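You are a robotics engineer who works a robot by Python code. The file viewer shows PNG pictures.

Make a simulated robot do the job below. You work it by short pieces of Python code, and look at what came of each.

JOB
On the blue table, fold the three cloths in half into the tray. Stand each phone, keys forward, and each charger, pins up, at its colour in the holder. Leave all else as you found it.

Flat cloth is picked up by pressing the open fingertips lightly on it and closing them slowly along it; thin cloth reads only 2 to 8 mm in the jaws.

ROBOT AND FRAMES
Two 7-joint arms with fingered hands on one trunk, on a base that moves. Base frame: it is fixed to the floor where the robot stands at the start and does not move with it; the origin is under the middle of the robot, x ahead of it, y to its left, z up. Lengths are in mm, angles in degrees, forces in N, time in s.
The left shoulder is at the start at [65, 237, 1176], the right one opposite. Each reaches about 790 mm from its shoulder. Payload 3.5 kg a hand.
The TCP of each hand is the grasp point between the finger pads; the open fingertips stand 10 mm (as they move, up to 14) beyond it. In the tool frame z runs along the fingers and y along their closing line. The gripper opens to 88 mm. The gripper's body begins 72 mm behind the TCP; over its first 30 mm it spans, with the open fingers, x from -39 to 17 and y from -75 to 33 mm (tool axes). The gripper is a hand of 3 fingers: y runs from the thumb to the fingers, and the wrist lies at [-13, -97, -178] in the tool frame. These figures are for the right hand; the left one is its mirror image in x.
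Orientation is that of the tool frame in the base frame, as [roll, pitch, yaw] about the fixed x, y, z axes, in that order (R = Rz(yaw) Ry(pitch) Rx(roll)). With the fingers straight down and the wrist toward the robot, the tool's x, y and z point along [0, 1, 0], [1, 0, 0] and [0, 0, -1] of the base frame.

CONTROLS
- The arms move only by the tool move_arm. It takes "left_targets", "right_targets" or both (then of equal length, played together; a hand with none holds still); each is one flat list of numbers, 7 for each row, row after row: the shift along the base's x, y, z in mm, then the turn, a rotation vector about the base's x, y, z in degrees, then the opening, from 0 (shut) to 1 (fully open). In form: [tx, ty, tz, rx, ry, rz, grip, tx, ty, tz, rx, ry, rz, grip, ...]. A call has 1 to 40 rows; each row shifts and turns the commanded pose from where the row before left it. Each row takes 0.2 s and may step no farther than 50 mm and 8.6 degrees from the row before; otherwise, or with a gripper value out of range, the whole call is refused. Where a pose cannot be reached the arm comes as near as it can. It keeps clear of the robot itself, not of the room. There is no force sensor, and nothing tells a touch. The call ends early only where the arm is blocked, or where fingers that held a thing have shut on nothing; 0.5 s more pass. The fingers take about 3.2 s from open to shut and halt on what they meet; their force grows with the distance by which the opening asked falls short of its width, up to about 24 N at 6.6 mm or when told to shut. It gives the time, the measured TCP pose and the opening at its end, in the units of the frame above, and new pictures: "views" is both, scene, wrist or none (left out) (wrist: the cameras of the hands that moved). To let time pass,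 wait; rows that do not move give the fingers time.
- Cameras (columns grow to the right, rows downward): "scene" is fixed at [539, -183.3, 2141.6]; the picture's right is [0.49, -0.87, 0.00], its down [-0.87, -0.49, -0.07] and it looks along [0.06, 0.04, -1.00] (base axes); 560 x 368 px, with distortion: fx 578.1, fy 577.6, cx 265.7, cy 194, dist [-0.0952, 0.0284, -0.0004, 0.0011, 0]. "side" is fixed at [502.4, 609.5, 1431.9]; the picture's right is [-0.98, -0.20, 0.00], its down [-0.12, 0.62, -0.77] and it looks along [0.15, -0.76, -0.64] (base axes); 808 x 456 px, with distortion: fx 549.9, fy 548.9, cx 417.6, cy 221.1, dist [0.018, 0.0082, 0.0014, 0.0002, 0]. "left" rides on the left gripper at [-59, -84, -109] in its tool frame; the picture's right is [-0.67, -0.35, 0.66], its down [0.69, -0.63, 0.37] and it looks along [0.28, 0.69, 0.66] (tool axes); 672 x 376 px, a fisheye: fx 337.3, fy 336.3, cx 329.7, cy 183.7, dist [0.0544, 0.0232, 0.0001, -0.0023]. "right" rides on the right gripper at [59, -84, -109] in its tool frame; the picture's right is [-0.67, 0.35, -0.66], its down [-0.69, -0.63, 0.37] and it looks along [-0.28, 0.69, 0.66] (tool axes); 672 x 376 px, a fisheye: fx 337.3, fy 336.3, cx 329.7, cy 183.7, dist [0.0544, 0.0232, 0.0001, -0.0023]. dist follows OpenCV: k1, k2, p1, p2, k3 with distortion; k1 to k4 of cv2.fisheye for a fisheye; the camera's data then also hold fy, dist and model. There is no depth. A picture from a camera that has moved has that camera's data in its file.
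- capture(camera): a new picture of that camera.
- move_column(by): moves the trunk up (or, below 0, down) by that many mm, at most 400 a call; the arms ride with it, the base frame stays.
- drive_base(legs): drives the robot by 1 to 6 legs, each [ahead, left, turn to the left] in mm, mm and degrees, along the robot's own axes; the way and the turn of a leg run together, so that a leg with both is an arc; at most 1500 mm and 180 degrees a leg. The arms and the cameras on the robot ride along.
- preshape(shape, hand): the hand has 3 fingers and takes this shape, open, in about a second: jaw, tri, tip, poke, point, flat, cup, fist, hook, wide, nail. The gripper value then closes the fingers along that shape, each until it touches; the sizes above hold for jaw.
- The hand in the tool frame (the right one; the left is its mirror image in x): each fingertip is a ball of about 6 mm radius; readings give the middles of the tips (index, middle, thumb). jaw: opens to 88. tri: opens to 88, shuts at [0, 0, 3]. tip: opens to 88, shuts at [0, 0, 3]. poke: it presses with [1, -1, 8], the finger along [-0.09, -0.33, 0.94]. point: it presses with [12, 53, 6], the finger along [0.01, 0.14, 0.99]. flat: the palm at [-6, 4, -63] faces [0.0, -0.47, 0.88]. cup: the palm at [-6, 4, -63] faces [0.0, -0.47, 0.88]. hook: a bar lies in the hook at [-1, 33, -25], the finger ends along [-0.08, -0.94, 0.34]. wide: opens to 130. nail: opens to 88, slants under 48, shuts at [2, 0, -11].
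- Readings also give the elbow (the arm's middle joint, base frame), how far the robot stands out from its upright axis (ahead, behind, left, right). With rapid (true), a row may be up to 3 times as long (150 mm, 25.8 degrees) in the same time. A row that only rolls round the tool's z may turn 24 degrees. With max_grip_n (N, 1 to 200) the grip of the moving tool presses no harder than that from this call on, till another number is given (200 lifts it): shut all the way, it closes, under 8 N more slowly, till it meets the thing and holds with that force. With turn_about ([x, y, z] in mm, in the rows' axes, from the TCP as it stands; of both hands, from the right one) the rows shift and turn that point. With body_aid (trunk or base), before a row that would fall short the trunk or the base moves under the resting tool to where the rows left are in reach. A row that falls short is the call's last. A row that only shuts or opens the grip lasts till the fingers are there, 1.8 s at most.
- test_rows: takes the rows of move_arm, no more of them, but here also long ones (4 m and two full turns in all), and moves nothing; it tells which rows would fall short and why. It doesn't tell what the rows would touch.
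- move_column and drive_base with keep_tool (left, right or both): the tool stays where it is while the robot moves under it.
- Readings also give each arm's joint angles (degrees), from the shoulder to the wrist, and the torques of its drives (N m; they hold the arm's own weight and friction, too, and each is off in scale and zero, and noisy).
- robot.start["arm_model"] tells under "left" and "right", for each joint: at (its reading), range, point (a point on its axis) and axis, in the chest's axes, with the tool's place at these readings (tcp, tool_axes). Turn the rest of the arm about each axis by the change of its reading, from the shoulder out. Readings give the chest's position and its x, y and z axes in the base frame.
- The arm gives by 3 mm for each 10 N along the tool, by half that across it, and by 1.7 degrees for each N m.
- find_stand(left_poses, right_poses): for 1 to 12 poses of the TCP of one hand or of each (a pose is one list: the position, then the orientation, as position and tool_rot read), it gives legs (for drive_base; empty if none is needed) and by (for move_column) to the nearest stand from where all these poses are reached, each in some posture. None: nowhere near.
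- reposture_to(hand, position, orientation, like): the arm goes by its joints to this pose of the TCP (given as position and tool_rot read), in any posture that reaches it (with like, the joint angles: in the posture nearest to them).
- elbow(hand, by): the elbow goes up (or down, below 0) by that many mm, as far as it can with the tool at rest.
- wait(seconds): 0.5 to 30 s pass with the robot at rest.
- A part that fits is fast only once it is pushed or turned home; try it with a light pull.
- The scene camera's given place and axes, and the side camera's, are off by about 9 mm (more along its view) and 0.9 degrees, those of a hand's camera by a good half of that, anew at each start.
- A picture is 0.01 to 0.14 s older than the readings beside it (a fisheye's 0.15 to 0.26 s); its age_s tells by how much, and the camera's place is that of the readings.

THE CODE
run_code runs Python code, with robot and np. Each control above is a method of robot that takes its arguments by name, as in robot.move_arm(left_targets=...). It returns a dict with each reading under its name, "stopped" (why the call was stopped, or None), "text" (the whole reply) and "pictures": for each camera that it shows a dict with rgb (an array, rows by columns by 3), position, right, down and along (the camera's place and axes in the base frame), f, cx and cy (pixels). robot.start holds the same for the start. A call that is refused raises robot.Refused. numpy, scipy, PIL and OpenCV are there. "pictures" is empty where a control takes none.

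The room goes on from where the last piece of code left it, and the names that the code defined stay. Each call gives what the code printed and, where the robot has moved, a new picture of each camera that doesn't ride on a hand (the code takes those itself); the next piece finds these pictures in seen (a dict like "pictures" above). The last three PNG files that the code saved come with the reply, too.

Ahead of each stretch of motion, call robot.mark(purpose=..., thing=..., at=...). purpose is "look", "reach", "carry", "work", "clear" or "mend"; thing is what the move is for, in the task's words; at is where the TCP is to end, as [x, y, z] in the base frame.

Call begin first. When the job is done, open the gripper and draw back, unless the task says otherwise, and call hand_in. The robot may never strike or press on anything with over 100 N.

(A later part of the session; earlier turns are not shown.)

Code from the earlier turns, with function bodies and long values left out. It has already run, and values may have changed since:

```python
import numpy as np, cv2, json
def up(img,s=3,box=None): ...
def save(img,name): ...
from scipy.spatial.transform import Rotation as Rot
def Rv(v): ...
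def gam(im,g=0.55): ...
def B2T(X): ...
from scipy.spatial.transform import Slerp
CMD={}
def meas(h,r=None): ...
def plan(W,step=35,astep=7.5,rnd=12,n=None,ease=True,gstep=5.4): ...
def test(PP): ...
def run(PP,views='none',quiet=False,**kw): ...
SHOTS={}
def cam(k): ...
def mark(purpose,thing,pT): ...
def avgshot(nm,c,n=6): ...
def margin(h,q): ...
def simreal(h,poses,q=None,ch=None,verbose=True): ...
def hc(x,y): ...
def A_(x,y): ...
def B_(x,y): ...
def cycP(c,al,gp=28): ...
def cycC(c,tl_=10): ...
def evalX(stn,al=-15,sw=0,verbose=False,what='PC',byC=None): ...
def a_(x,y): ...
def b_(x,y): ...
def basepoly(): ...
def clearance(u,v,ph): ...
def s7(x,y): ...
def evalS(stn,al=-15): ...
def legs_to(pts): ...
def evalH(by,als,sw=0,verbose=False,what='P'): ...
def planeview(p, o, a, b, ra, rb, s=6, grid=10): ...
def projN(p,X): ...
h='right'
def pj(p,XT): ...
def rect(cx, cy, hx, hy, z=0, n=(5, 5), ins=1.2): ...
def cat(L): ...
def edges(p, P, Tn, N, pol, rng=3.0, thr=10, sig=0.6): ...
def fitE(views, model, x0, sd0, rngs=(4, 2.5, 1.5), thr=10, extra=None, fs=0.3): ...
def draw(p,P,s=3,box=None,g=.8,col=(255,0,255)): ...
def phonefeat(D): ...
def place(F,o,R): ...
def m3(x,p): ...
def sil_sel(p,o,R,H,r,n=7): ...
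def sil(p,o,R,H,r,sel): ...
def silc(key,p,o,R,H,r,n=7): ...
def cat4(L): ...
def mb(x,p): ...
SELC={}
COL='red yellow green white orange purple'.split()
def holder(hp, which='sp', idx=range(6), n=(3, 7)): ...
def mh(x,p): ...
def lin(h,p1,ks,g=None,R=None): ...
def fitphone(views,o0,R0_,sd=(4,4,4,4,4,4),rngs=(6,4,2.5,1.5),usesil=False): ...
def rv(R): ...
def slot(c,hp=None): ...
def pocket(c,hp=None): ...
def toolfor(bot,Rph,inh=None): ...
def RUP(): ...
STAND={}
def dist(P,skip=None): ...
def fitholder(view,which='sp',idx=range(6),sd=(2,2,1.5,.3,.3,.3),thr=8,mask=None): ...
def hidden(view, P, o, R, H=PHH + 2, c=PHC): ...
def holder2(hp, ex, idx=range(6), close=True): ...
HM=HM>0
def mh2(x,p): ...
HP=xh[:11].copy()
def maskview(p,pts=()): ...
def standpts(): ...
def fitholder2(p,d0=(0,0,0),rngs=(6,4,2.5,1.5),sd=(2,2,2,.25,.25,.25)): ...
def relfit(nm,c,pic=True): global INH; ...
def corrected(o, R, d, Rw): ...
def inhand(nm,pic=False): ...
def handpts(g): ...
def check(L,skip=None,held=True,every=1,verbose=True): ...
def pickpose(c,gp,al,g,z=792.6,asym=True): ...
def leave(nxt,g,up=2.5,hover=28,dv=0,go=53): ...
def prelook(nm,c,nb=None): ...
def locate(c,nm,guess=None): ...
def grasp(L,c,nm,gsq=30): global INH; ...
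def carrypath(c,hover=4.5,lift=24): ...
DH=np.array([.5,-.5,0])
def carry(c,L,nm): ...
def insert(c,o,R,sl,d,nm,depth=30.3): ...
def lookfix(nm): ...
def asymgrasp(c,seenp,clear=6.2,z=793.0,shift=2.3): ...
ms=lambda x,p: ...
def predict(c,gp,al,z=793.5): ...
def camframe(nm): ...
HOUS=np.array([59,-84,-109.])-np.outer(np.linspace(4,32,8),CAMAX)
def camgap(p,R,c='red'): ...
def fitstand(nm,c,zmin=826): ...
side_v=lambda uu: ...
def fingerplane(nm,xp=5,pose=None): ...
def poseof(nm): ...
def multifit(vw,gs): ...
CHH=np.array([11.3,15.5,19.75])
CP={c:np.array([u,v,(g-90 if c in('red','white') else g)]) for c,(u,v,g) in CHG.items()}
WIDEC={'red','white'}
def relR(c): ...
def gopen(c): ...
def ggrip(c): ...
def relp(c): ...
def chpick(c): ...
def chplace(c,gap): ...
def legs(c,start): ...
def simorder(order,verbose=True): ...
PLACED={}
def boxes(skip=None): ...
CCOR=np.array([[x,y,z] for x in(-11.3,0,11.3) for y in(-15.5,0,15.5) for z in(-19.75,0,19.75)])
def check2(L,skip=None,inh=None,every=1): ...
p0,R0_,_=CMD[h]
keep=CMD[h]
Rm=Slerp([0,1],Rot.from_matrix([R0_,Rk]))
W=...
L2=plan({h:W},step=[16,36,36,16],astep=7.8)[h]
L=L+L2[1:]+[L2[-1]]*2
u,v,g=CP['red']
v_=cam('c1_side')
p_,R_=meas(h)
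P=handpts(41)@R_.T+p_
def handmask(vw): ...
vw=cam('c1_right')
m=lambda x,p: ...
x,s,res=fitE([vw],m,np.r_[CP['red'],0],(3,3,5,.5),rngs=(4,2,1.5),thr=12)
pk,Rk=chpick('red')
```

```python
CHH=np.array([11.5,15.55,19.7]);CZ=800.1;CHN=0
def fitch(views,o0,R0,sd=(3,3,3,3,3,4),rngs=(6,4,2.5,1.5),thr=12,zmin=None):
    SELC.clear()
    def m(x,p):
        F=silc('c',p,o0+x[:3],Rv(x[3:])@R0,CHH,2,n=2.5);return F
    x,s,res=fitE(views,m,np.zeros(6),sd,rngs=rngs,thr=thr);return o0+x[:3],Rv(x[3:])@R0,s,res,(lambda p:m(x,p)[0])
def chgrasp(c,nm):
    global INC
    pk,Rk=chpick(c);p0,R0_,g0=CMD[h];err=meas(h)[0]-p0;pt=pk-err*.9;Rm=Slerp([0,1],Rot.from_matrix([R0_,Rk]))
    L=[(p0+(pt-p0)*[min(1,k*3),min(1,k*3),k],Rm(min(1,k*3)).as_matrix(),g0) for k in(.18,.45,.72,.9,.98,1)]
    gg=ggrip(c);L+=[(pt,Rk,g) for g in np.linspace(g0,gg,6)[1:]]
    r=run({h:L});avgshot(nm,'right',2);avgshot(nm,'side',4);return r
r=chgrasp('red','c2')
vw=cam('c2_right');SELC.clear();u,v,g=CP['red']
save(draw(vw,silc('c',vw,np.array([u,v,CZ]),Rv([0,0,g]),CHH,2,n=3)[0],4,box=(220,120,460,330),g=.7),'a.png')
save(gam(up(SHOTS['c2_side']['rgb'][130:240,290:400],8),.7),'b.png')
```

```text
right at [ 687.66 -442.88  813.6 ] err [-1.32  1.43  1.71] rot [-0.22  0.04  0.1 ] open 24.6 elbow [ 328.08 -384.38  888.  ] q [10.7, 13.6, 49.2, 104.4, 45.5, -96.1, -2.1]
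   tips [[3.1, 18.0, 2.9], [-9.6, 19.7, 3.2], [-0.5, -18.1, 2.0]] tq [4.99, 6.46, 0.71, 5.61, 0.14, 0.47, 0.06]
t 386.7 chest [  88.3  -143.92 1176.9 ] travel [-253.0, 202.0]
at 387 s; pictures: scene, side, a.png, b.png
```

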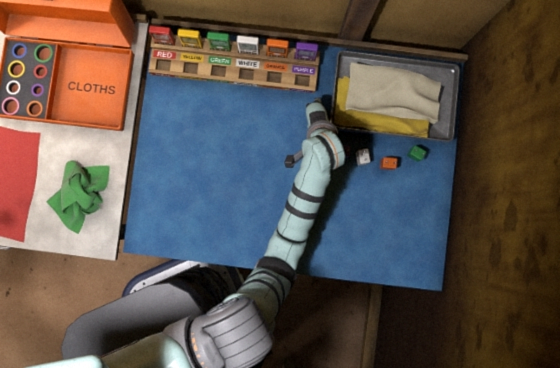

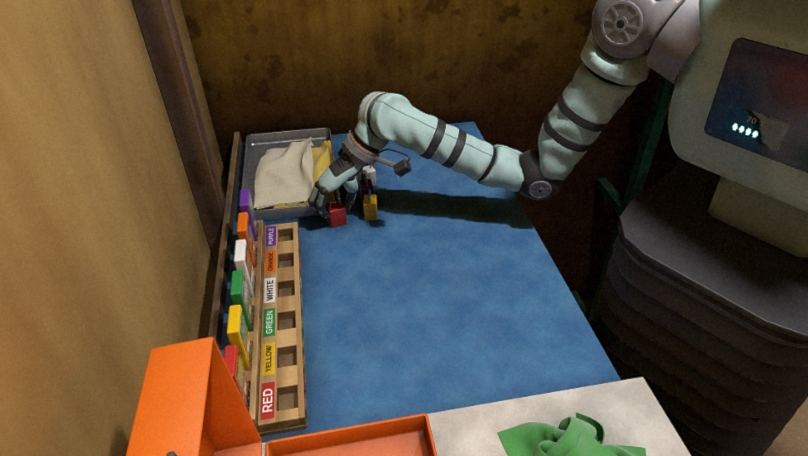

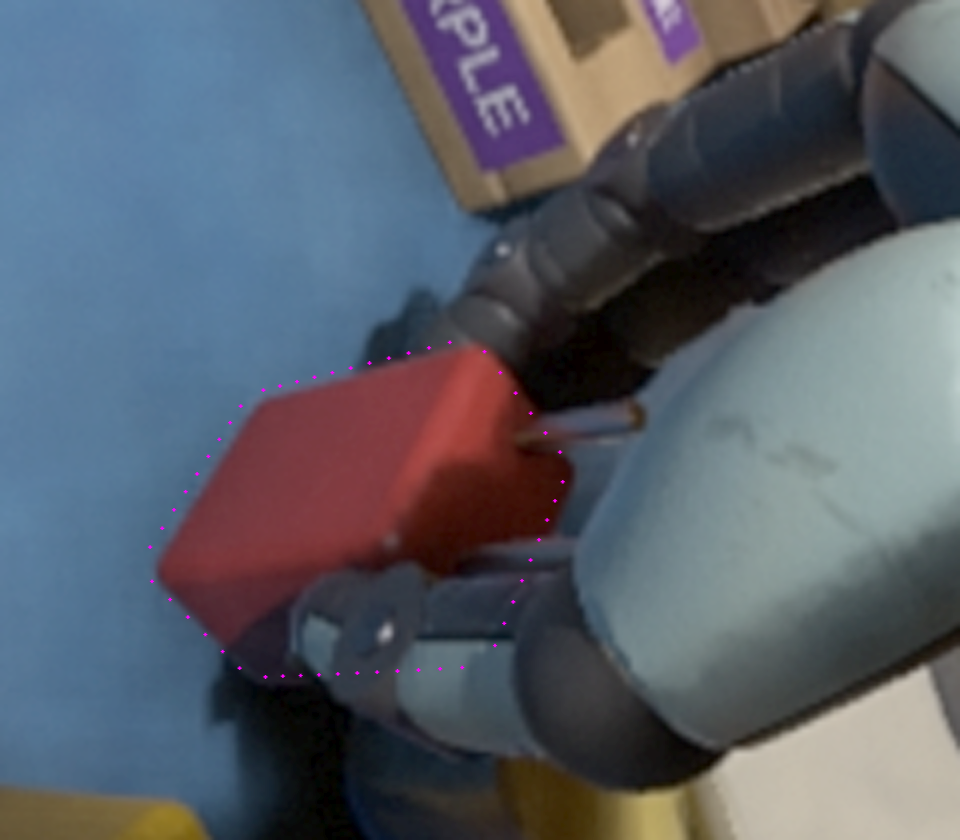

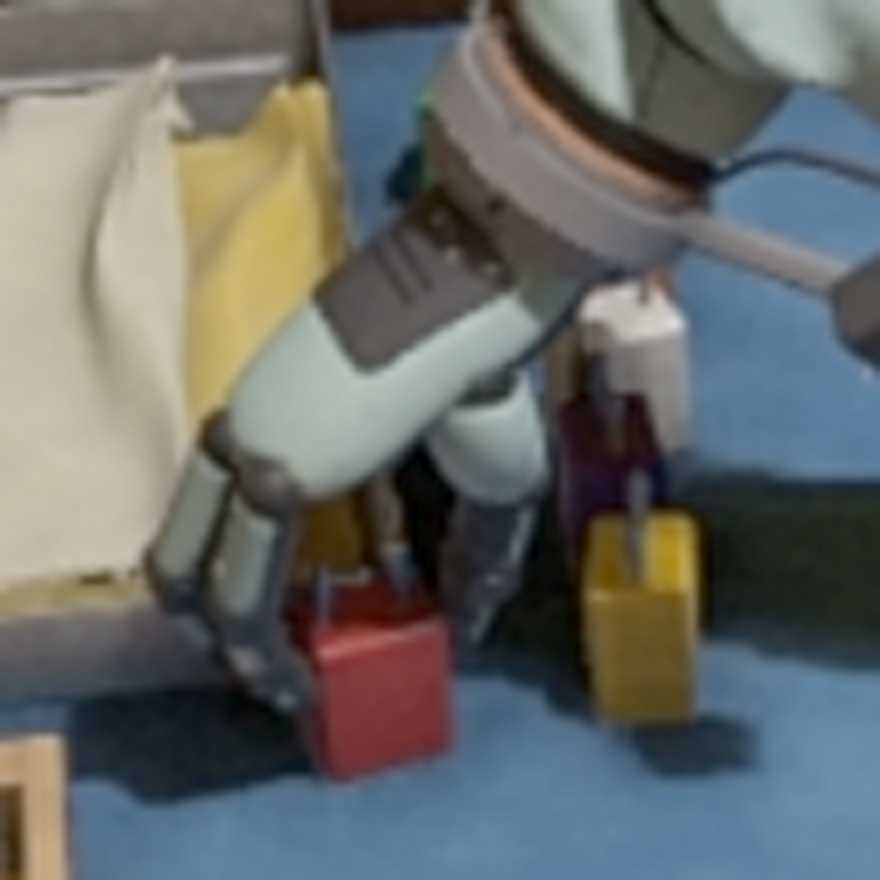

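```python
PIN=[9.5,2.0,17.5]
def pinsil(p,o,R,pin=None,n=5):
    a,r,l=pin or PIN;c=B2T(p['position']);P=[];Tn=[];N=[]
    for sgn in(-1,1):
        for t in np.linspace(3,l-3,n):
            q=o+R@[0,sgn*a,CHH[2]+t];nn=np.cross(R[:,2],c-q);nn/=np.linalg.norm(nn)
            for k in(-1,1): P.append(q+k*r*nn);Tn.append(R[:,2]);N.append(k*nn)
        q=o+R@[0,sgn*a,CHH[2]+l-r];d=(c-q)/np.linalg.norm(c-q);nn=R[:,2]-d*(d@R[:,2]);nn/=np.linalg.norm(nn);P.append(q+r*nn);Tn.append(np.cross(d,nn));N.append(nn)
    return np.array(P),np.array(Tn),np.array(N),np.zeros(len(P))
def chmodel(p,o,R,pin=None):
    A=silc('c',p,o,R,CHH,2,n=2.2 if p['model']=='fisheye' else 4)
    if p['model']!='fisheye': return A
    B=pinsil(p,o,R,pin);return tuple(np.concatenate([a,b]) for a,b in zip(A,B))
vw=cam('c1_right');maskview(vw);SELC.clear();u,v,g=CP['red']
m=lambda x,p:chmodel(p,np.array([x[0],x[1],CZ+x[3]]),Rv([0,0,x[2]]),list(x[4:7]))
x,s,res=fitE([vw],m,np.r_[CP['red'],0,PIN],(3,3,5,.5,1,.5,2),rngs=(3,2,1.5),thr=10);print(x,s,res)
save(draw(vw,m(x,vw)[0],8,g=.7),'b.png')
THW=np.array([(290,272),(296,263),(308,259),(322,259),(332,262),(362,260),(366,250),(385,222),(410,200),(470,170),(470,340),(330,330),(300,305),(290,290)])
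def polymask(vw,poly,pts=()):
    maskview(vw,pts);mm=vw['_m'].astype(np.uint8) if len(pts) else HM.astype(np.uint8).copy();cv2.fillPoly(mm,[np.array(poly,np.int32)],1);vw['_m']=mm>0
vw=cam('c2_right');polymask(vw,THW);im=vw['rgb'].copy();im[vw['_m']]//=2;save(gam(up(im,2),.7),'a.png')
```

```text
[ 688.71 -444.99  -74.63   -0.06    9.56    1.84   16.92] [0.14 0.07 0.28 0.21 0.1  0.06 0.22] [(64, 0.07)]
at 387 s; pictures: b.png, a.png
```

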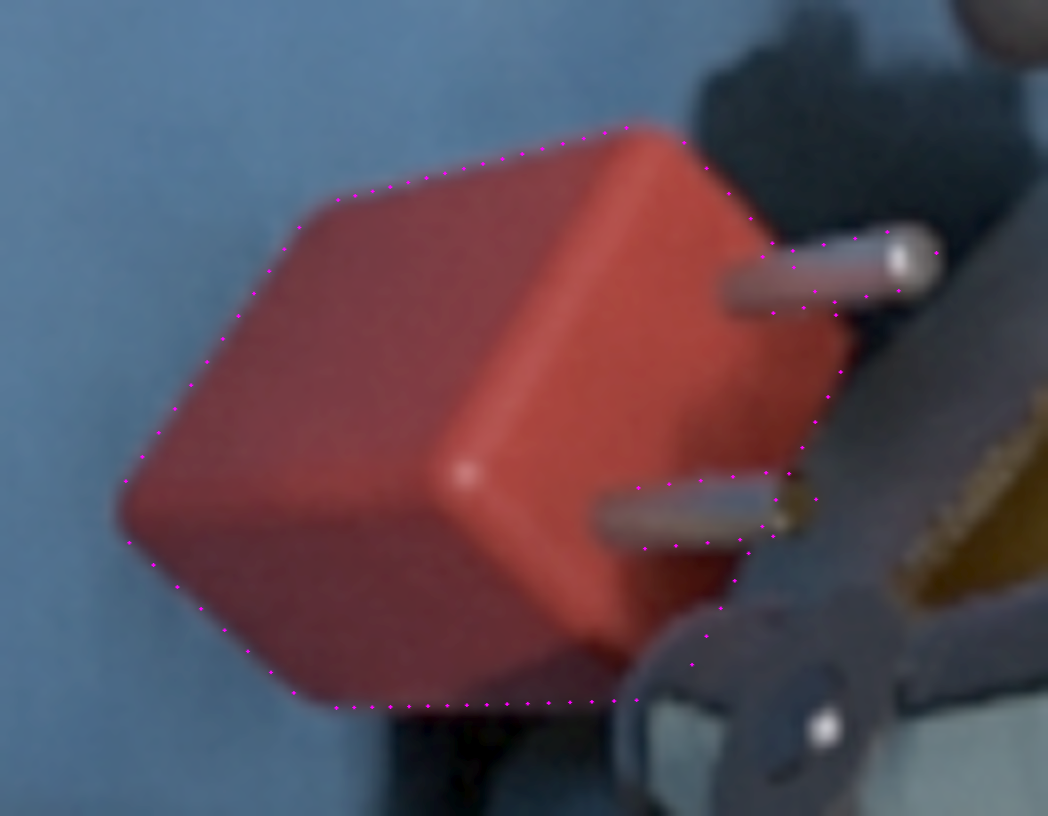

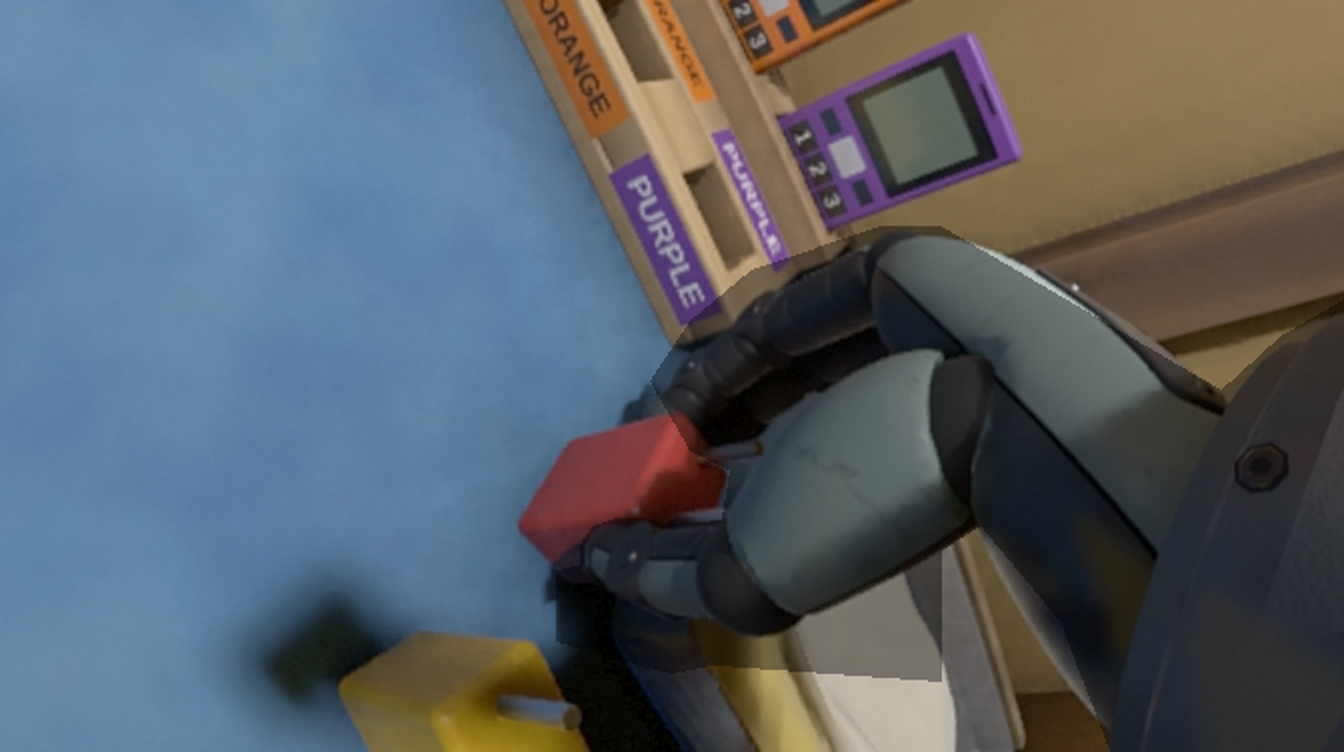

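```python
PIN=[9.55,1.85,16.9]
def thumbmask(vw,poly):
    mm=np.zeros(vw['rgb'].shape[:2],np.uint8);cv2.fillPoly(mm,[np.array(poly,np.int32)],1);vw['_m']=mm>0
def chfit(views,o0,R0,sd=(3,3,3,3,3,4),rngs=(6,4,2.5,1.5,1.5),thr=9):
    for it in range(2):
        SELC.clear();m=lambda x,p:chmodel(p,o0+x[:3],Rv(x[3:])@R0)
        x,s,res=fitE(views,m,np.zeros(6),sd,rngs=rngs if it==0 else (2,1.5),thr=thr);o1,R1=o0+x[:3],Rv(x[3:])@R0
        if it==0: o0,R0=o1,R1
    SELC.clear();return o1,R1,s,res,(lambda p:chmodel(p,o1,R1)[0])
vw=cam('c2_right');thumbmask(vw,THW);u,v,g=CP['red']
o,R,s,res,m=chfit([vw],np.array([u,v,CZ]),Rv([0,0,g]));print(o,rv(Rv([0,0,-g])@R),s,res)
o,R,s,res,m=chfit([vw,cam('c2_side')],np.array([u,v,CZ]),Rv([0,0,g]),rngs=(5,3,2,1.5));print(o,rv(Rv([0,0,-g])@R),s,res)
save(draw(vw,m(vw),6,g=.7),'a.png');v_=cam('c2_side');save(draw(v_,m(v_),12,g=.7),'b.png')
```

```text
[ 688.8  -445.88  800.79] [ 0.01 -0.92 -0.11] [0.26 0.12 0.25 0.23 0.46 0.27] [(49, 0.12)]
[ 689.19 -446.05  800.37] [-0.14 -0.71 -0.03] [0.15 0.08 0.16 0.16 0.33 0.26] [(49, 0.13), (22, 0.21)]
at 387 s; pictures: a.png, b.png
```

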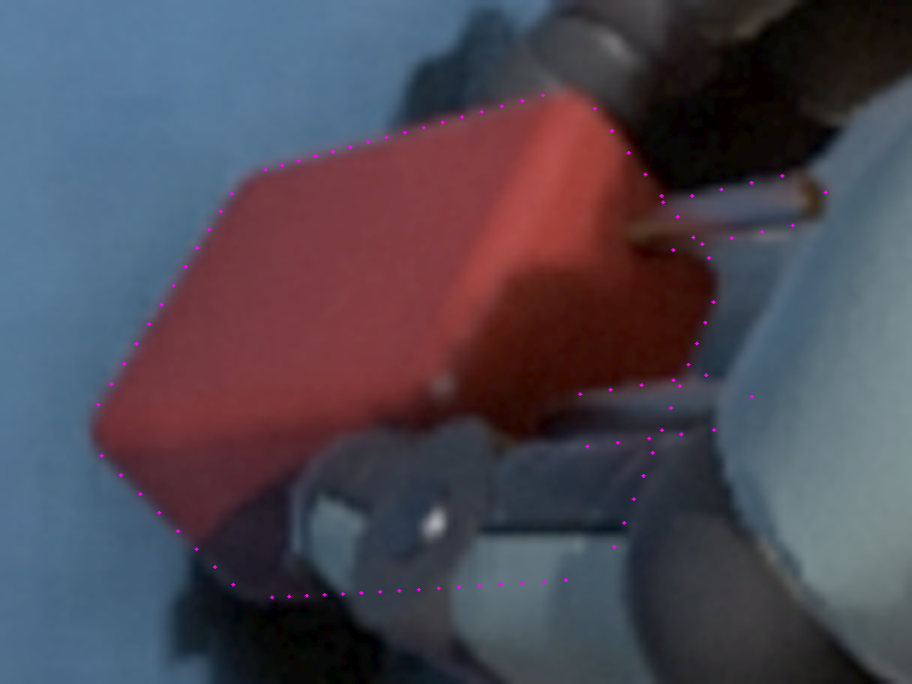

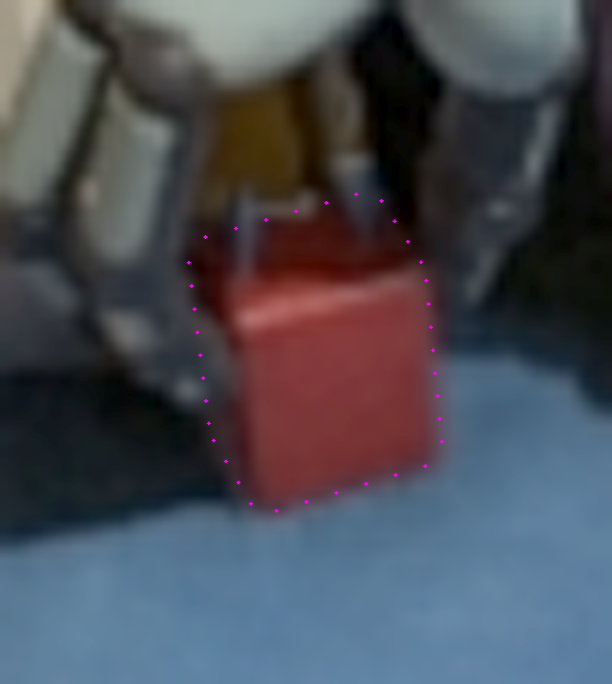

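```python
p_,R_=meas(h);INC=(R_.T@(o-p_),R_.T@R);CB=np.array([0,0,-CHH[2]]);RH=Rv([0,0,HP[2]]);OFFC=np.array([.9,-1.3,-1.])
def chtool(bot,Rc):
    Rt=Rc@INC[1].T;return np.array(bot)-Rc@CB-Rt@INC[0],Rt
def chcarrypath(c,hover=4.,lift=16,zmid=846,umid=None,front=34):
    pt,Rt=chtool(pocket(c)+OFFC+[0,0,hover],RH);p0,R0_,g=CMD[h];Rm=Slerp([0,1],Rot.from_matrix([R0_,Rt]))
    W=[(p0+[0,0,lift],R0_,g),((umid or .5*(p0[0]+pt[0]-front)-6,.5*(p0[1]+pt[1]),zmid+14),Rm(.52).as_matrix(),g),(pt+[-front,-4,15],Rm(.97).as_matrix(),g),(pt+[-3,0,6],Rt,g),(pt,Rt,g)]
    L=plan({h:W},step=[12,38,38,20,6],astep=7.8)[h];return L+[L[-1]]
L=chcarrypath('red');check2(L,'ch_red',INC)
```

```text
[ 689. -444.  816.] 23 e 0 m 37 el [ 332. -385.  889.] obj (3, 'table') hand (13, 'tray') cam (89, 'pin_yellow') arm (61, 'table')
[ 690. -438.  826.] 23 e 0 m 37 el [ 335. -384.  890.] obj (12, 'table') hand (19, 'tray') cam (98, 'pin_yellow') arm (62, 'table')
[ 693. -412.  833.] 23 e 0 m 37 el [ 340. -380.  891.] obj (20, 'table') hand (41, 'ch_yellow') cam (113, 'pin_yellow') arm (63, 'table')
[ 697. -377.  839.] 23 e 0 m 38 el [ 347. -375.  892.] obj (26, 'table') hand (47, 'front') cam (131, 'pin_yellow') arm (64, 'table')
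[ 701. -341.  846.] 23 e 0 m 38 el [ 356. -369.  895.] obj (33, 'table') hand (47, 'front') cam (149, 'pin_yellow') arm (67, 'table')
[ 706. -305.  852.] 23 e 0 m 39 el [ 368. -363.  899.] obj (34, 'front') hand (48, 'front') cam (160, 'table') arm (71, 'table')
[ 710. -269.  857.] 23 e 0 m 39 el [ 381. -355.  904.] obj (32, 'front') hand (51, 'front') cam (165, 'table') arm (76, 'table')
[ 716. -233.  859.] 23 e 0 m 40 el [ 395. -345.  911.] obj (30, 'front') hand (50, 'front') cam (167, 'table') arm (83, 'table')
[ 722. -196.  859.] 23 e 0 m 40 el [ 410. -332.  919.] obj (25, 'front') hand (48, 'front') cam (167, 'table') arm (91, 'table')
[ 729. -160.  859.] 23 e 0 m 40 el [ 426. -318.  929.] obj (22, 'front') hand (46, 'front') cam (167, 'table') arm (101, 'table')
[ 736. -124.  858.] 23 e 0 m 40 el [ 442. -301.  942.] obj (19, 'front') hand (45, 'front') cam (166, 'table') arm (114, 'table')
[744. -90. 857.] 23 e 0 m 40 el [ 458. -283.  959.] obj (17, 'front') hand (43, 'front') cam (166, 'table') arm (128, 'st_green')
[757. -73. 854.] 23 e 0 m 41 el [ 474. -271.  977.] obj (14, 'front') hand (38, 'front') cam (149, 'st_yellow') arm (114, 'st_green')
[772. -69. 849.] 23 e 0 m 42 el [ 487. -265.  994.] obj (9, 'front') hand (31, 'front') cam (131, 'st_yellow') arm (101, 'st_green')
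[778. -69. 845.] 23 e 0 m 43 el [ 492. -263. 1001.] obj (5, 'front') hand (27, 'front') cam (123, 'st_yellow') arm (93, 'st_yellow')
[780. -69. 843.] 23 e 0 m 43 el [ 493. -263. 1002.] obj (3, 'front') hand (25, 'front') cam (121, 'st_yellow') arm (91, 'st_yellow')
[780. -69. 843.] 23 e 0 m 43 el [ 493. -263. 1002.] obj (3, 'front') hand (25, 'front') cam (121, 'st_yellow') arm (91, 'st_yellow')
at 387 s; pictures: none, as the robot has not moved
```

```python
def chpts(o,R): return (np.vstack([CCOR*[1.1,1.08,1.05],[[0,9.5,38],[0,-9.5,38]]]))@R.T+o
def placedpts(): return [chpts(pocket(k)+[0,0,5.2],np.eye(3)) for k in PLACED]
def chrel(nm,c,poly):
    global INC
    p_,R_=meas(h);vw=cam(nm+'_right');thumbmask(vw,poly)
    o,R,s,res,m=chfit([vw],p_+R_@INC[0],R_@INC[1],sd=(2,2,2,2,2,2),rngs=(4,2.5,1.5));new=(R_.T@(o-p_),R_.T@R);print('moved in hand',(new[0]-INC[0]).round(2),rv(R@(R_@INC[1]).T),res);INC=new;Pm=m(vw)
    polymask(vw,poly,[chpts(o,R)]+standpts()+placedpts())
    x,s2,res2,f,Q=fitholder2(vw,DH);foot=o+R@CB;sl=f(pocket(c))
    print('foot',foot,'turn',rv(R@RH.T),'| holder shift',x,res2,'pocket seen',sl,'\n  -> pocket-foot',sl-foot)
    ims=[]
    for k in('side','scene'):
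        v_=cam(nm+'_'+k);SELC.clear();d0=pocket(c)-sl
        ms=lambda x,p:silc('x',p,o+x,R,CHH,2,n=3)
        xs,ss,rs=fitE([v_],ms,d0,(1.5,1.5,.5),rngs=(2,1.5,1.2),thr=14);print('  ',k,'pocket-foot',pocket(c)-foot-xs,ss,rs)
        im=draw(v_,np.vstack([ms(d0,v_)[0],holder(HP,'p',[COL.index(c)])[0]]),12,g=.7);ims.append(cv2.resize(im,(int(im.shape[1]*700/im.shape[0]),700)))
    save(np.hstack(ims),'b.png');save(draw(vw,np.vstack([Q,Pm]),3,box=(130,30,480,340),g=.7),'a.png')
    return o,R,sl
def chcarry(c,L,nm,poly):
    mark('carry',c+' charger',tuple(L[-1][0]-[0,0,18]));r=run({h:L});avgshot(nm,'right',2);avgshot(nm,'side',6);avgshot(nm,'scene',6)
    return chrel(nm,c,poly)
o,R,sl=chcarry('red',L,'c3',THW)
```

```text
right at [778.81 -67.15 843.9 ] err [-0.74  1.54  1.26] rot [-0.14 -0.01 -0.17] open 26.8 elbow [ 487.03 -255.76  997.  ] q [51.4, 17.7, 19.9, 53.7, 64.7, -96.7, -44.5]
   tips [[4.8, 18.8, 2.2], [-8.8, 20.2, 2.6], [0.2, -19.5, 1.3]] tq [13.21, 5.24, 0.58, 5.95, 0.28, 0.41, 0.06]
t 390.3 chest [  89.12 -142.75 1176.9 ] travel [-253.0, 202.0]
moved in hand [ 0.53 -2.32 -0.79] [0.03 0.08 0.98] [(51, 0.21)]
foot [781.43 -68.89 811.63] turn [-0.1   0.08  0.81] | holder shift [ 1.   -0.84  0.51  0.02 -0.07 -0.02] [(30, 0.15)] pocket seen [783.15 -67.58 807.3 ] 
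  -> pocket-foot [ 1.72  1.31 -4.32]
   side pocket-foot [ 1.08 -2.23 -4.25] [0.2  0.62 0.5 ] [(18, 0.34)]
   scene pocket-foot [ 4.15  2.8  -4.31] [0.27 0.29 0.5 ] [(34, 0.08)]
at 390 s; pictures: scene, side, b.png, a.png
```

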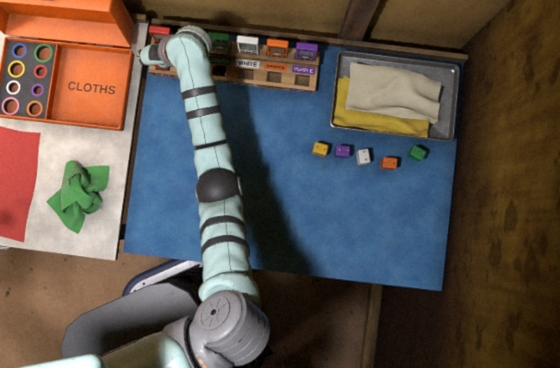

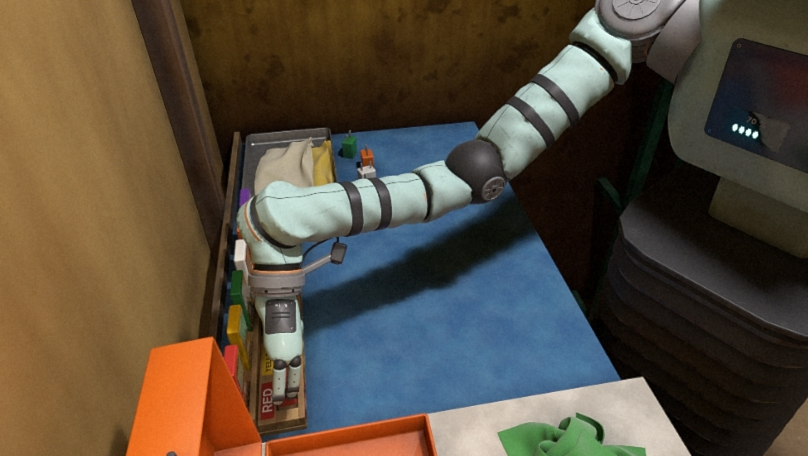

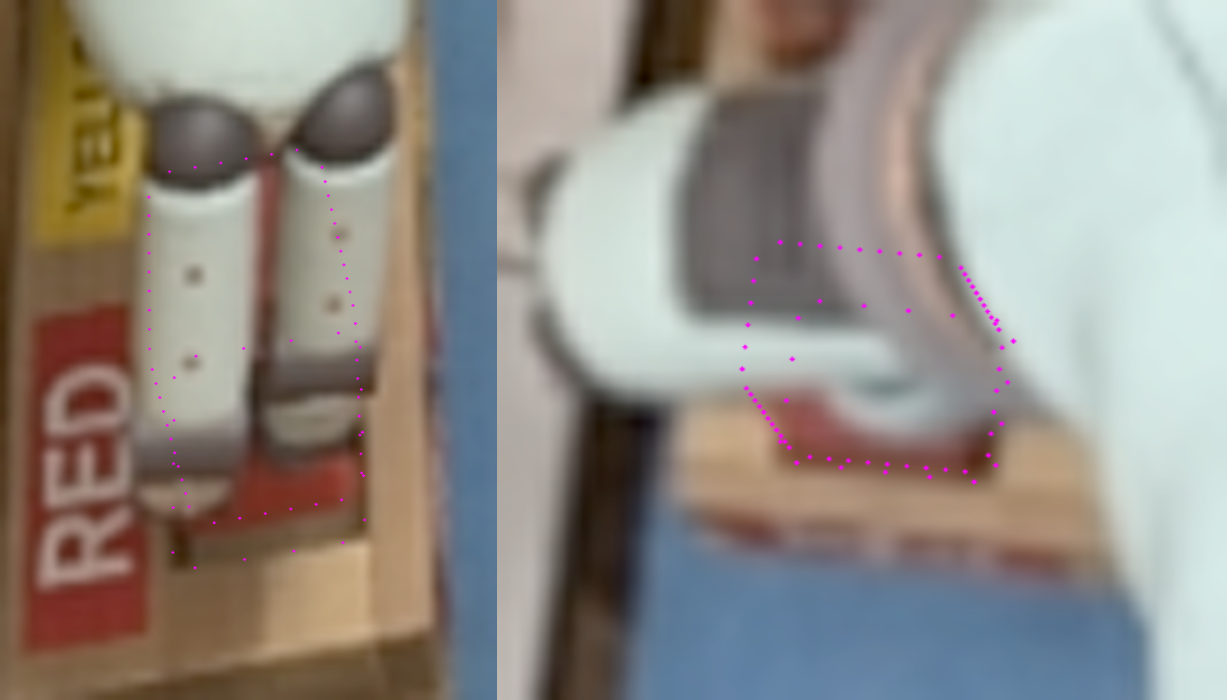

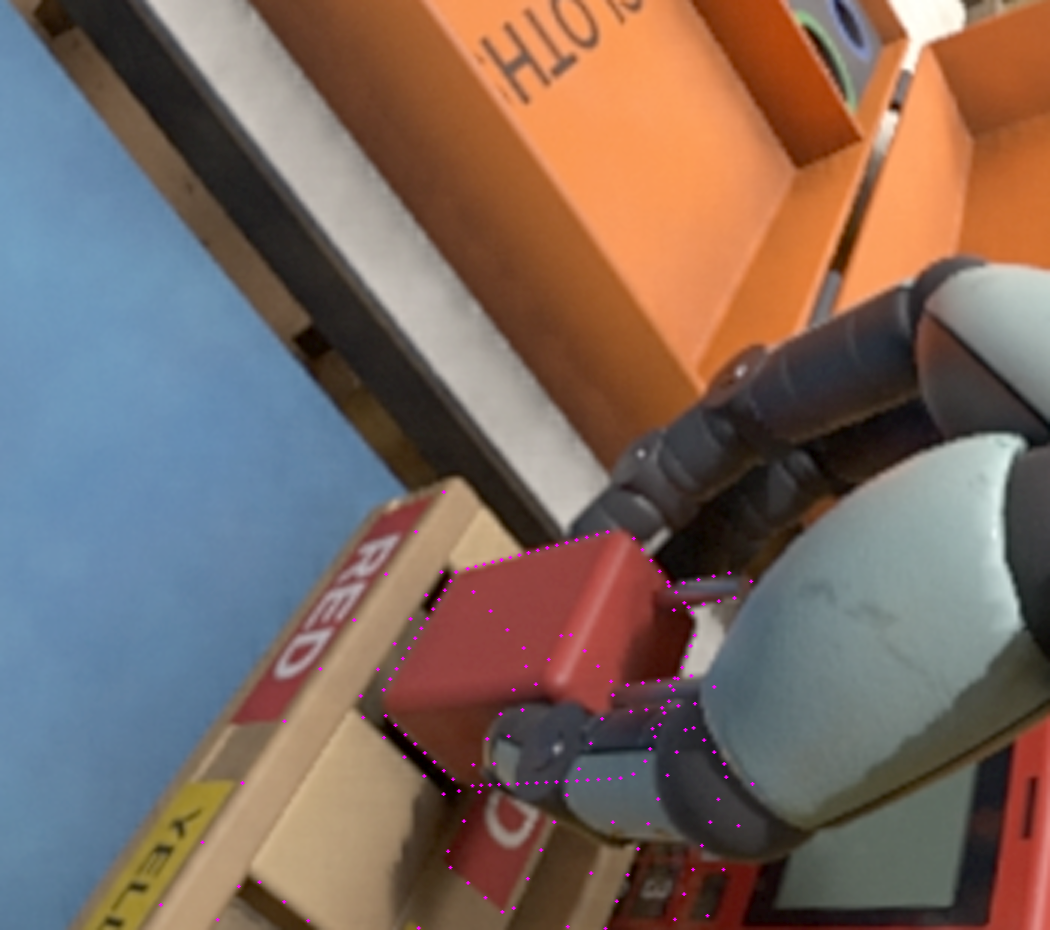

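```python
def chinhand(nm,poly,pic=True):
    avgshot(nm,'right',1);p_,R_=meas(h);vw=cam(nm+'_right');thumbmask(vw,poly);o0,R0=p_+R_@INC[0],R_@INC[1];SELC.clear()
    k=chmodel(vw,o0,R0)[0][:,2]>810.5
    m=lambda x,p:tuple(a[k] for a in chmodel(p,o0+x[:3],Rv(x[3:])@R0))
    x,s,res=fitE([vw],m,np.zeros(6),(1.2,1.2,1.2,2,2,2),rngs=(5,3,2,1.5),thr=9)
    d=pj(vw,m(x,vw)[0])-pj(vw,m(x*0,vw)[0])
    o,R=o0+x[:3],Rv(x[3:])@R0;print('moved in hand',x.round(2),res,'px',np.abs(d).max().round(1),'foot',o+R@CB,'turn',rv(R@RH.T))
    if pic: save(draw(vw,m(x*0,vw)[0],3,box=(130,30,480,340),g=.7),'a.png')
    return o,R,x,np.abs(d).max()
def chinsert(c,o,R,sl,d,nm,poly,depth=14.2):
    foot=o+R@CB;gap=foot[2]-sl[2];p0,R0_,g=CMD[h];Q=RH@R.T;p1=foot+[d[0],d[1],0]+Q@(p0-foot);R1=Q@R0_
    r=run({h:[(p1+[0,0,-max(0,gap-2.6)],R1,g),(p1+[0,0,-gap+.6],R1,g),(p1+[0,0,-gap-2.2],R1,g),(p1+[0,0,-gap-4.5],R1,g),(p1+[0,0,-gap-5],R1,g)]})
    o2,R2,x,px=chinhand(nm,poly);ez=meas(h)[0][2]-CMD[h][0][2]
    if px>3.5 or ez>2.3: print('NOT FREE');return False
    p0=CMD[h][0];dz=depth-5
    r=run({h:[(p0+[0,0,-dz*k],R1,g) for k in(.35,.72,.95,1)]})
    chinhand(nm+'b',poly);PLACED[c]=1;return True
ok=chinsert('red',o,R,sl,(1.2,.7),'c4',THW);print(ok)
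```

```text
right at [780.11 -66.39 834.8 ] err [-0.61  1.63  1.48] rot [0.25 0.16 0.13] open 26.8 elbow [ 487.03 -255.76  997.  ] q [51.4, 17.7, 19.8, 51.9, 64.1, -94.2, -46.1]
   tips [[4.8, 18.8, 2.2], [-8.8, 20.2, 2.6], [0.2, -19.5, 1.3]] tq [14.31, 5.37, 0.3, 5.38, 0.39, 0.52, 0.09]
t 391.5 chest [  89.26 -142.92 1176.8 ] travel [-253.0, 202.0]
moved in hand [-0.44 -0.19 -0.01  0.29  0.02 -0.87] [(36, 0.27)] px 1.3 foot [782.21 -67.97 802.5 ] turn [ 0.68  0.19 -0.58]
right at [780.29 -66.47 825.4 ] err [-0.42  1.56  1.28] rot [0.15 0.17 0.21] open 26.8 elbow [ 487.03 -255.76  997.  ] q [51.3, 17.7, 19.7, 50.1, 63.6, -92.2, -48.0]
   tips [[4.8, 18.8, 2.2], [-8.8, 20.2, 2.6], [0.2, -19.5, 1.3]] tq [14.08, 4.84, 0.35, 5.84, 0.35, 0.47, 0.09]
t 392.4 chest [  89.12 -142.75 1176.9 ] travel [-253.0, 202.0]
moved in hand [-0.55 -0.15  0.27  2.2  -0.8  -1.79] [(25, 0.14)] px 3.2 foot [782.59 -67.4  793.4 ] turn [ 2.49 -0.64 -1.4 ]
True
at 392 s; pictures: scene, side, a.png
```

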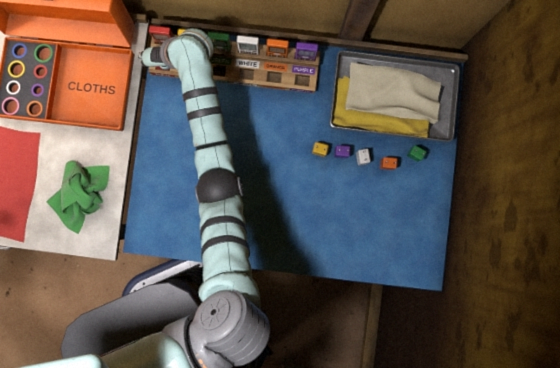

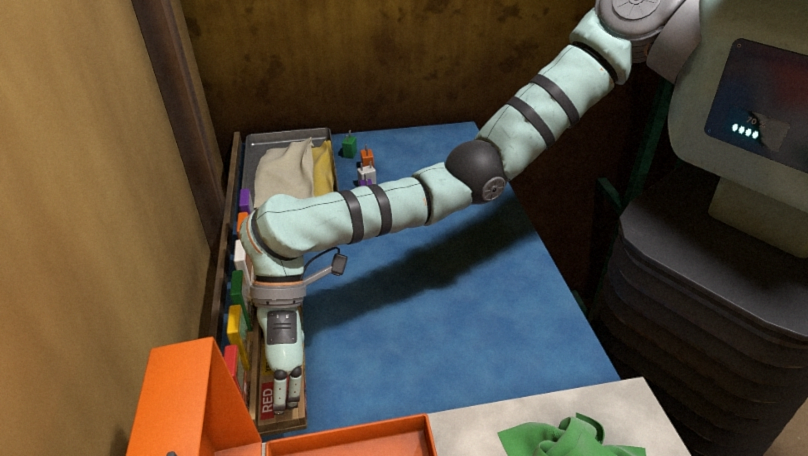

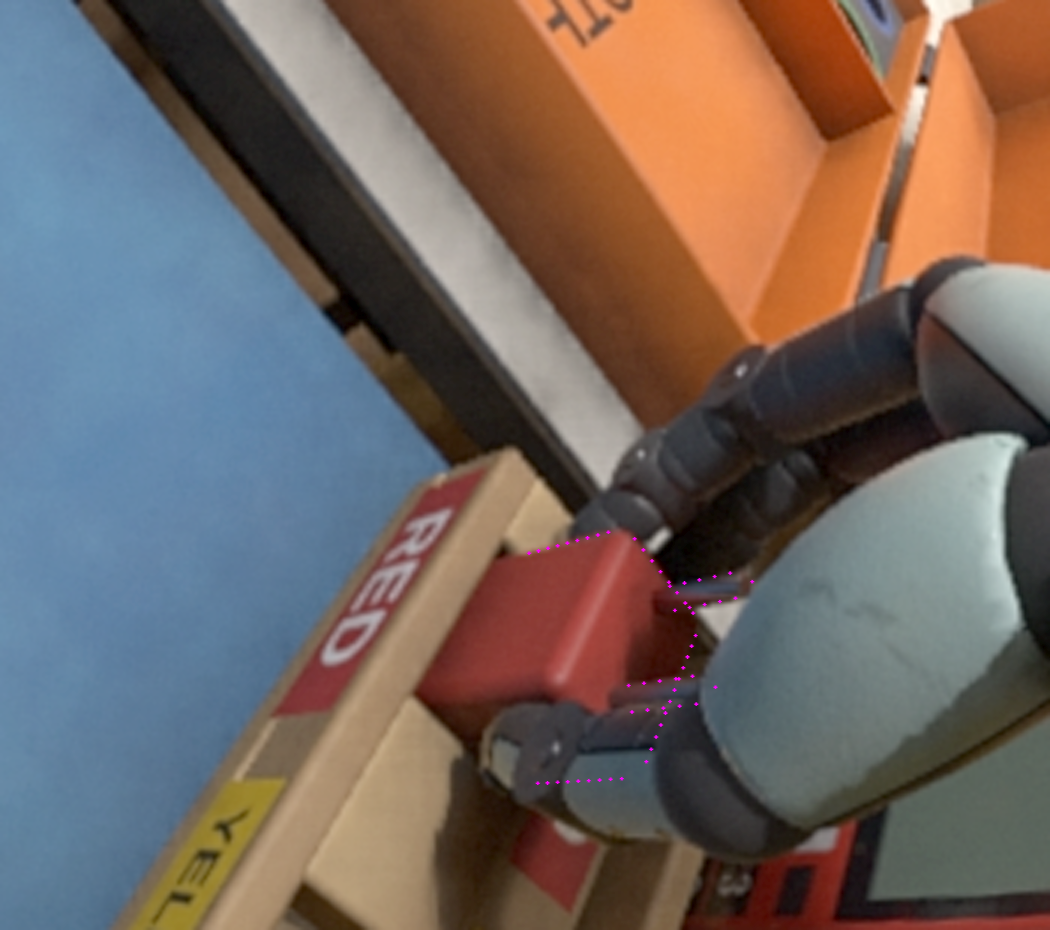

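```python
def chleave(c,nxt,hover=32,zmid=888,down=.8,back=None):
    p0,R0_,g0=CMD[h];go=gopen(c);gn=gopen(nxt);pk,Rk=chpick(nxt)
    gs=np.linspace(g0,go,5)[1:];L=[(p0+[0,0,-down*min(1,(i+1)/2)],R0_,g) for i,g in enumerate(gs)]
    keep=CMD[h];CMD[h]=L[-1];Rm=Slerp([0,1],Rot.from_matrix([R0_,Rk]))
    if c in WIDEC: W=[(p0+[-12,0,16],R0_,go),(p0+[-40,-8,42],Rm(.04).as_matrix(),go)]
    else: W=[(p0+[-1.5,0,16],R0_,go),(p0+[-4,0,42],R0_,go)]
    W+=[((.5*(p0[0]-40+pk[0]),.5*(p0[1]+pk[1]),zmid),Rm(.52).as_matrix(),.5*(go+gn)),(pk+[3,8,hover+30],Rm(.97).as_matrix(),gn),(pk+[0,0,hover],Rk,gn)]
    L2=plan({h:W},step=[14,26,42,42,16],astep=7.8)[h];CMD[h]=keep
    return L+L2+[L2[-1]]*2
L=chleave('red','white');check2(L[3:],'ch_red');print(len(L))
```

```text
[781. -68. 823.] 41 e 0 m 41 el [ 489. -255.  999.] obj  hand (6, 'front') cam (116, 'st_yellow') arm (74, 'st_yellow')
[778. -68. 828.] 41 e 0 m 41 el [ 486. -256.  995.] obj  hand (10, 'front') cam (120, 'st_yellow') arm (80, 'st_yellow')
[769. -69. 839.] 41 e 0 m 40 el [ 479. -257.  986.] obj  hand (21, 'front') cam (131, 'st_yellow') arm (94, 'st_yellow')
[754. -73. 854.] 41 e 0 m 38 el [ 466. -261.  971.] obj  hand (38, 'front') cam (152, 'st_yellow') arm (116, 'st_green')
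[738. -92. 866.] 41 e 0 m 37 el [ 451. -270.  954.] obj  hand (53, 'front') cam (174, 'table') arm (126, 'table')
[ 727. -129.  871.] 41 e 0 m 37 el [ 434. -287.  937.] obj  hand (59, 'front') cam (179, 'table') arm (109, 'table')
[ 717. -169.  875.] 41 e 0 m 37 el [ 418. -304.  924.] obj  hand (64, 'front') cam (183, 'table') arm (96, 'table')
[ 706. -210.  879.] 41 e 0 m 37 el [ 403. -321.  914.] obj  hand (71, 'front') cam (186, 'table') arm (86, 'table')
[ 695. -250.  882.] 41 e 0 m 37 el [ 390. -337.  907.] obj  hand (78, 'front') cam (190, 'table') arm (79, 'table')
[ 685. -291.  886.] 41 e 0 m 34 el [ 377. -353.  902.] obj  hand (85, 'front') cam (189, 'pin_yellow') arm (74, 'table')
[ 675. -331.  887.] 41 e 0 m 31 el [ 365. -368.  898.] obj  hand (91, 'front') cam (176, 'pin_yellow') arm (70, 'table')
[ 665. -372.  885.] 41 e 0 m 30 el [ 352. -382.  896.] obj  hand (66, 'pin_yellow') cam (166, 'pin_yellow') arm (68, 'table')
[ 655. -413.  882.] 41 e 0 m 29 el [ 342. -394.  894.] obj  hand (40, 'pin_yellow') cam (159, 'pin_yellow') arm (66, 'table')
[ 644. -453.  880.] 41 e 0 m 29 el [ 333. -405.  894.] obj  hand (32, 'pin_yellow') cam (157, 'pin_yellow') arm (66, 'table')
[ 634. -494.  878.] 41 e 0 m 31 el [ 326. -416.  895.] obj  hand (34, 'pin_purple') cam (159, 'pin_yellow') arm (67, 'table')
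[ 625. -531.  875.] 41 e 0 m 33 el [ 322. -425.  897.] obj  hand (29, 'pin_white') cam (162, 'pin_yellow') arm (69, 'table')
[ 620. -550.  864.] 41 e 0 m 35 el [ 318. -424.  896.] obj  hand (21, 'pin_white') cam (152, 'pin_white') arm (69, 'table')
[ 619. -554.  851.] 41 e 0 m 36 el [ 315. -419.  893.] obj  hand (12, 'pin_white') cam (142, 'pin_white') arm (66, 'table')
[ 618. -556.  845.] 41 e 0 m 37 el [ 313. -417.  892.] obj  hand (8, 'pin_white') cam (138, 'pin_white') arm (65, 'table')
[ 618. -556.  845.] 41 e 0 m 37 el [ 313. -417.  892.] obj  hand (8, 'pin_white') cam (138, 'pin_white') arm (65, 'table')
[ 618. -556.  845.] 41 e 0 m 37 el [ 313. -417.  892.] obj  hand (8, 'pin_white') cam (138, 'pin_white') arm (65, 'table')
24
at 392 s; pictures: none, as the robot has not moved
```

```python
def chlook(c,nm,poly=None):
    avgshot(nm,'right',2);avgshot(nm,'side',4);vw=cam(nm+'_right');thumbmask(vw,poly if poly is not None else THO);SELC.clear()
    m=lambda x,p:chmodel(p,np.array([x[0],x[1],CZ+x[3]]),Rv([0,0,x[2]]))
    x,s,res=fitE([vw],m,np.r_[CP[c],0],(3,3,5,.5),rngs=(6,4,2,1.5),thr=10);print(c,CP[c],'->',x,s,res);CP[c]=x[:3]
    save(draw(vw,m(x,vw)[0],2,box=(0,0,672,376),g=.7),'a.png')
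THO=np.array([(283,292),(292,280),(305,274),(348,272),(362,262),(366,250),(385,222),(410,200),(470,170),(470,340),(330,340),(290,315)])
mark('reach','white charger',tuple(chpick('white')[0]));r=run({h:L});chlook('white','c5')
save(gam(up(SHOTS['c5_side']['rgb'][330:440,220:330],7),.7),'b.png')
```

```text
right at [ 616.91 -554.74  846.2 ] err [-1.13  1.13  1.17] rot [ 0.15 -0.16 -0.17] open 39.2 elbow [ 300.24 -430.19  894.  ] q [3.6, 17.3, 67.8, 108.3, 67.4, -109.6, -10.2]
   tips [[4.4, 26.0, 3.6], [-8.9, 27.6, 3.2], [0.0, -27.3, 3.5]] tq [2.39, 7.84, 1.16, 5.22, 0.15, 0.35, 0.09]
t 398.0 chest [  87.88 -144.4  1177.1 ] travel [-253.0, 202.0]
white [ 618.5 -557.3  -72.3] -> [ 617.08 -556.82  -74.33    1.11] [0.16 0.08 0.28 0.21] [(65, 0.16)]
at 398 s; pictures: scene, side, a.png, b.png
```

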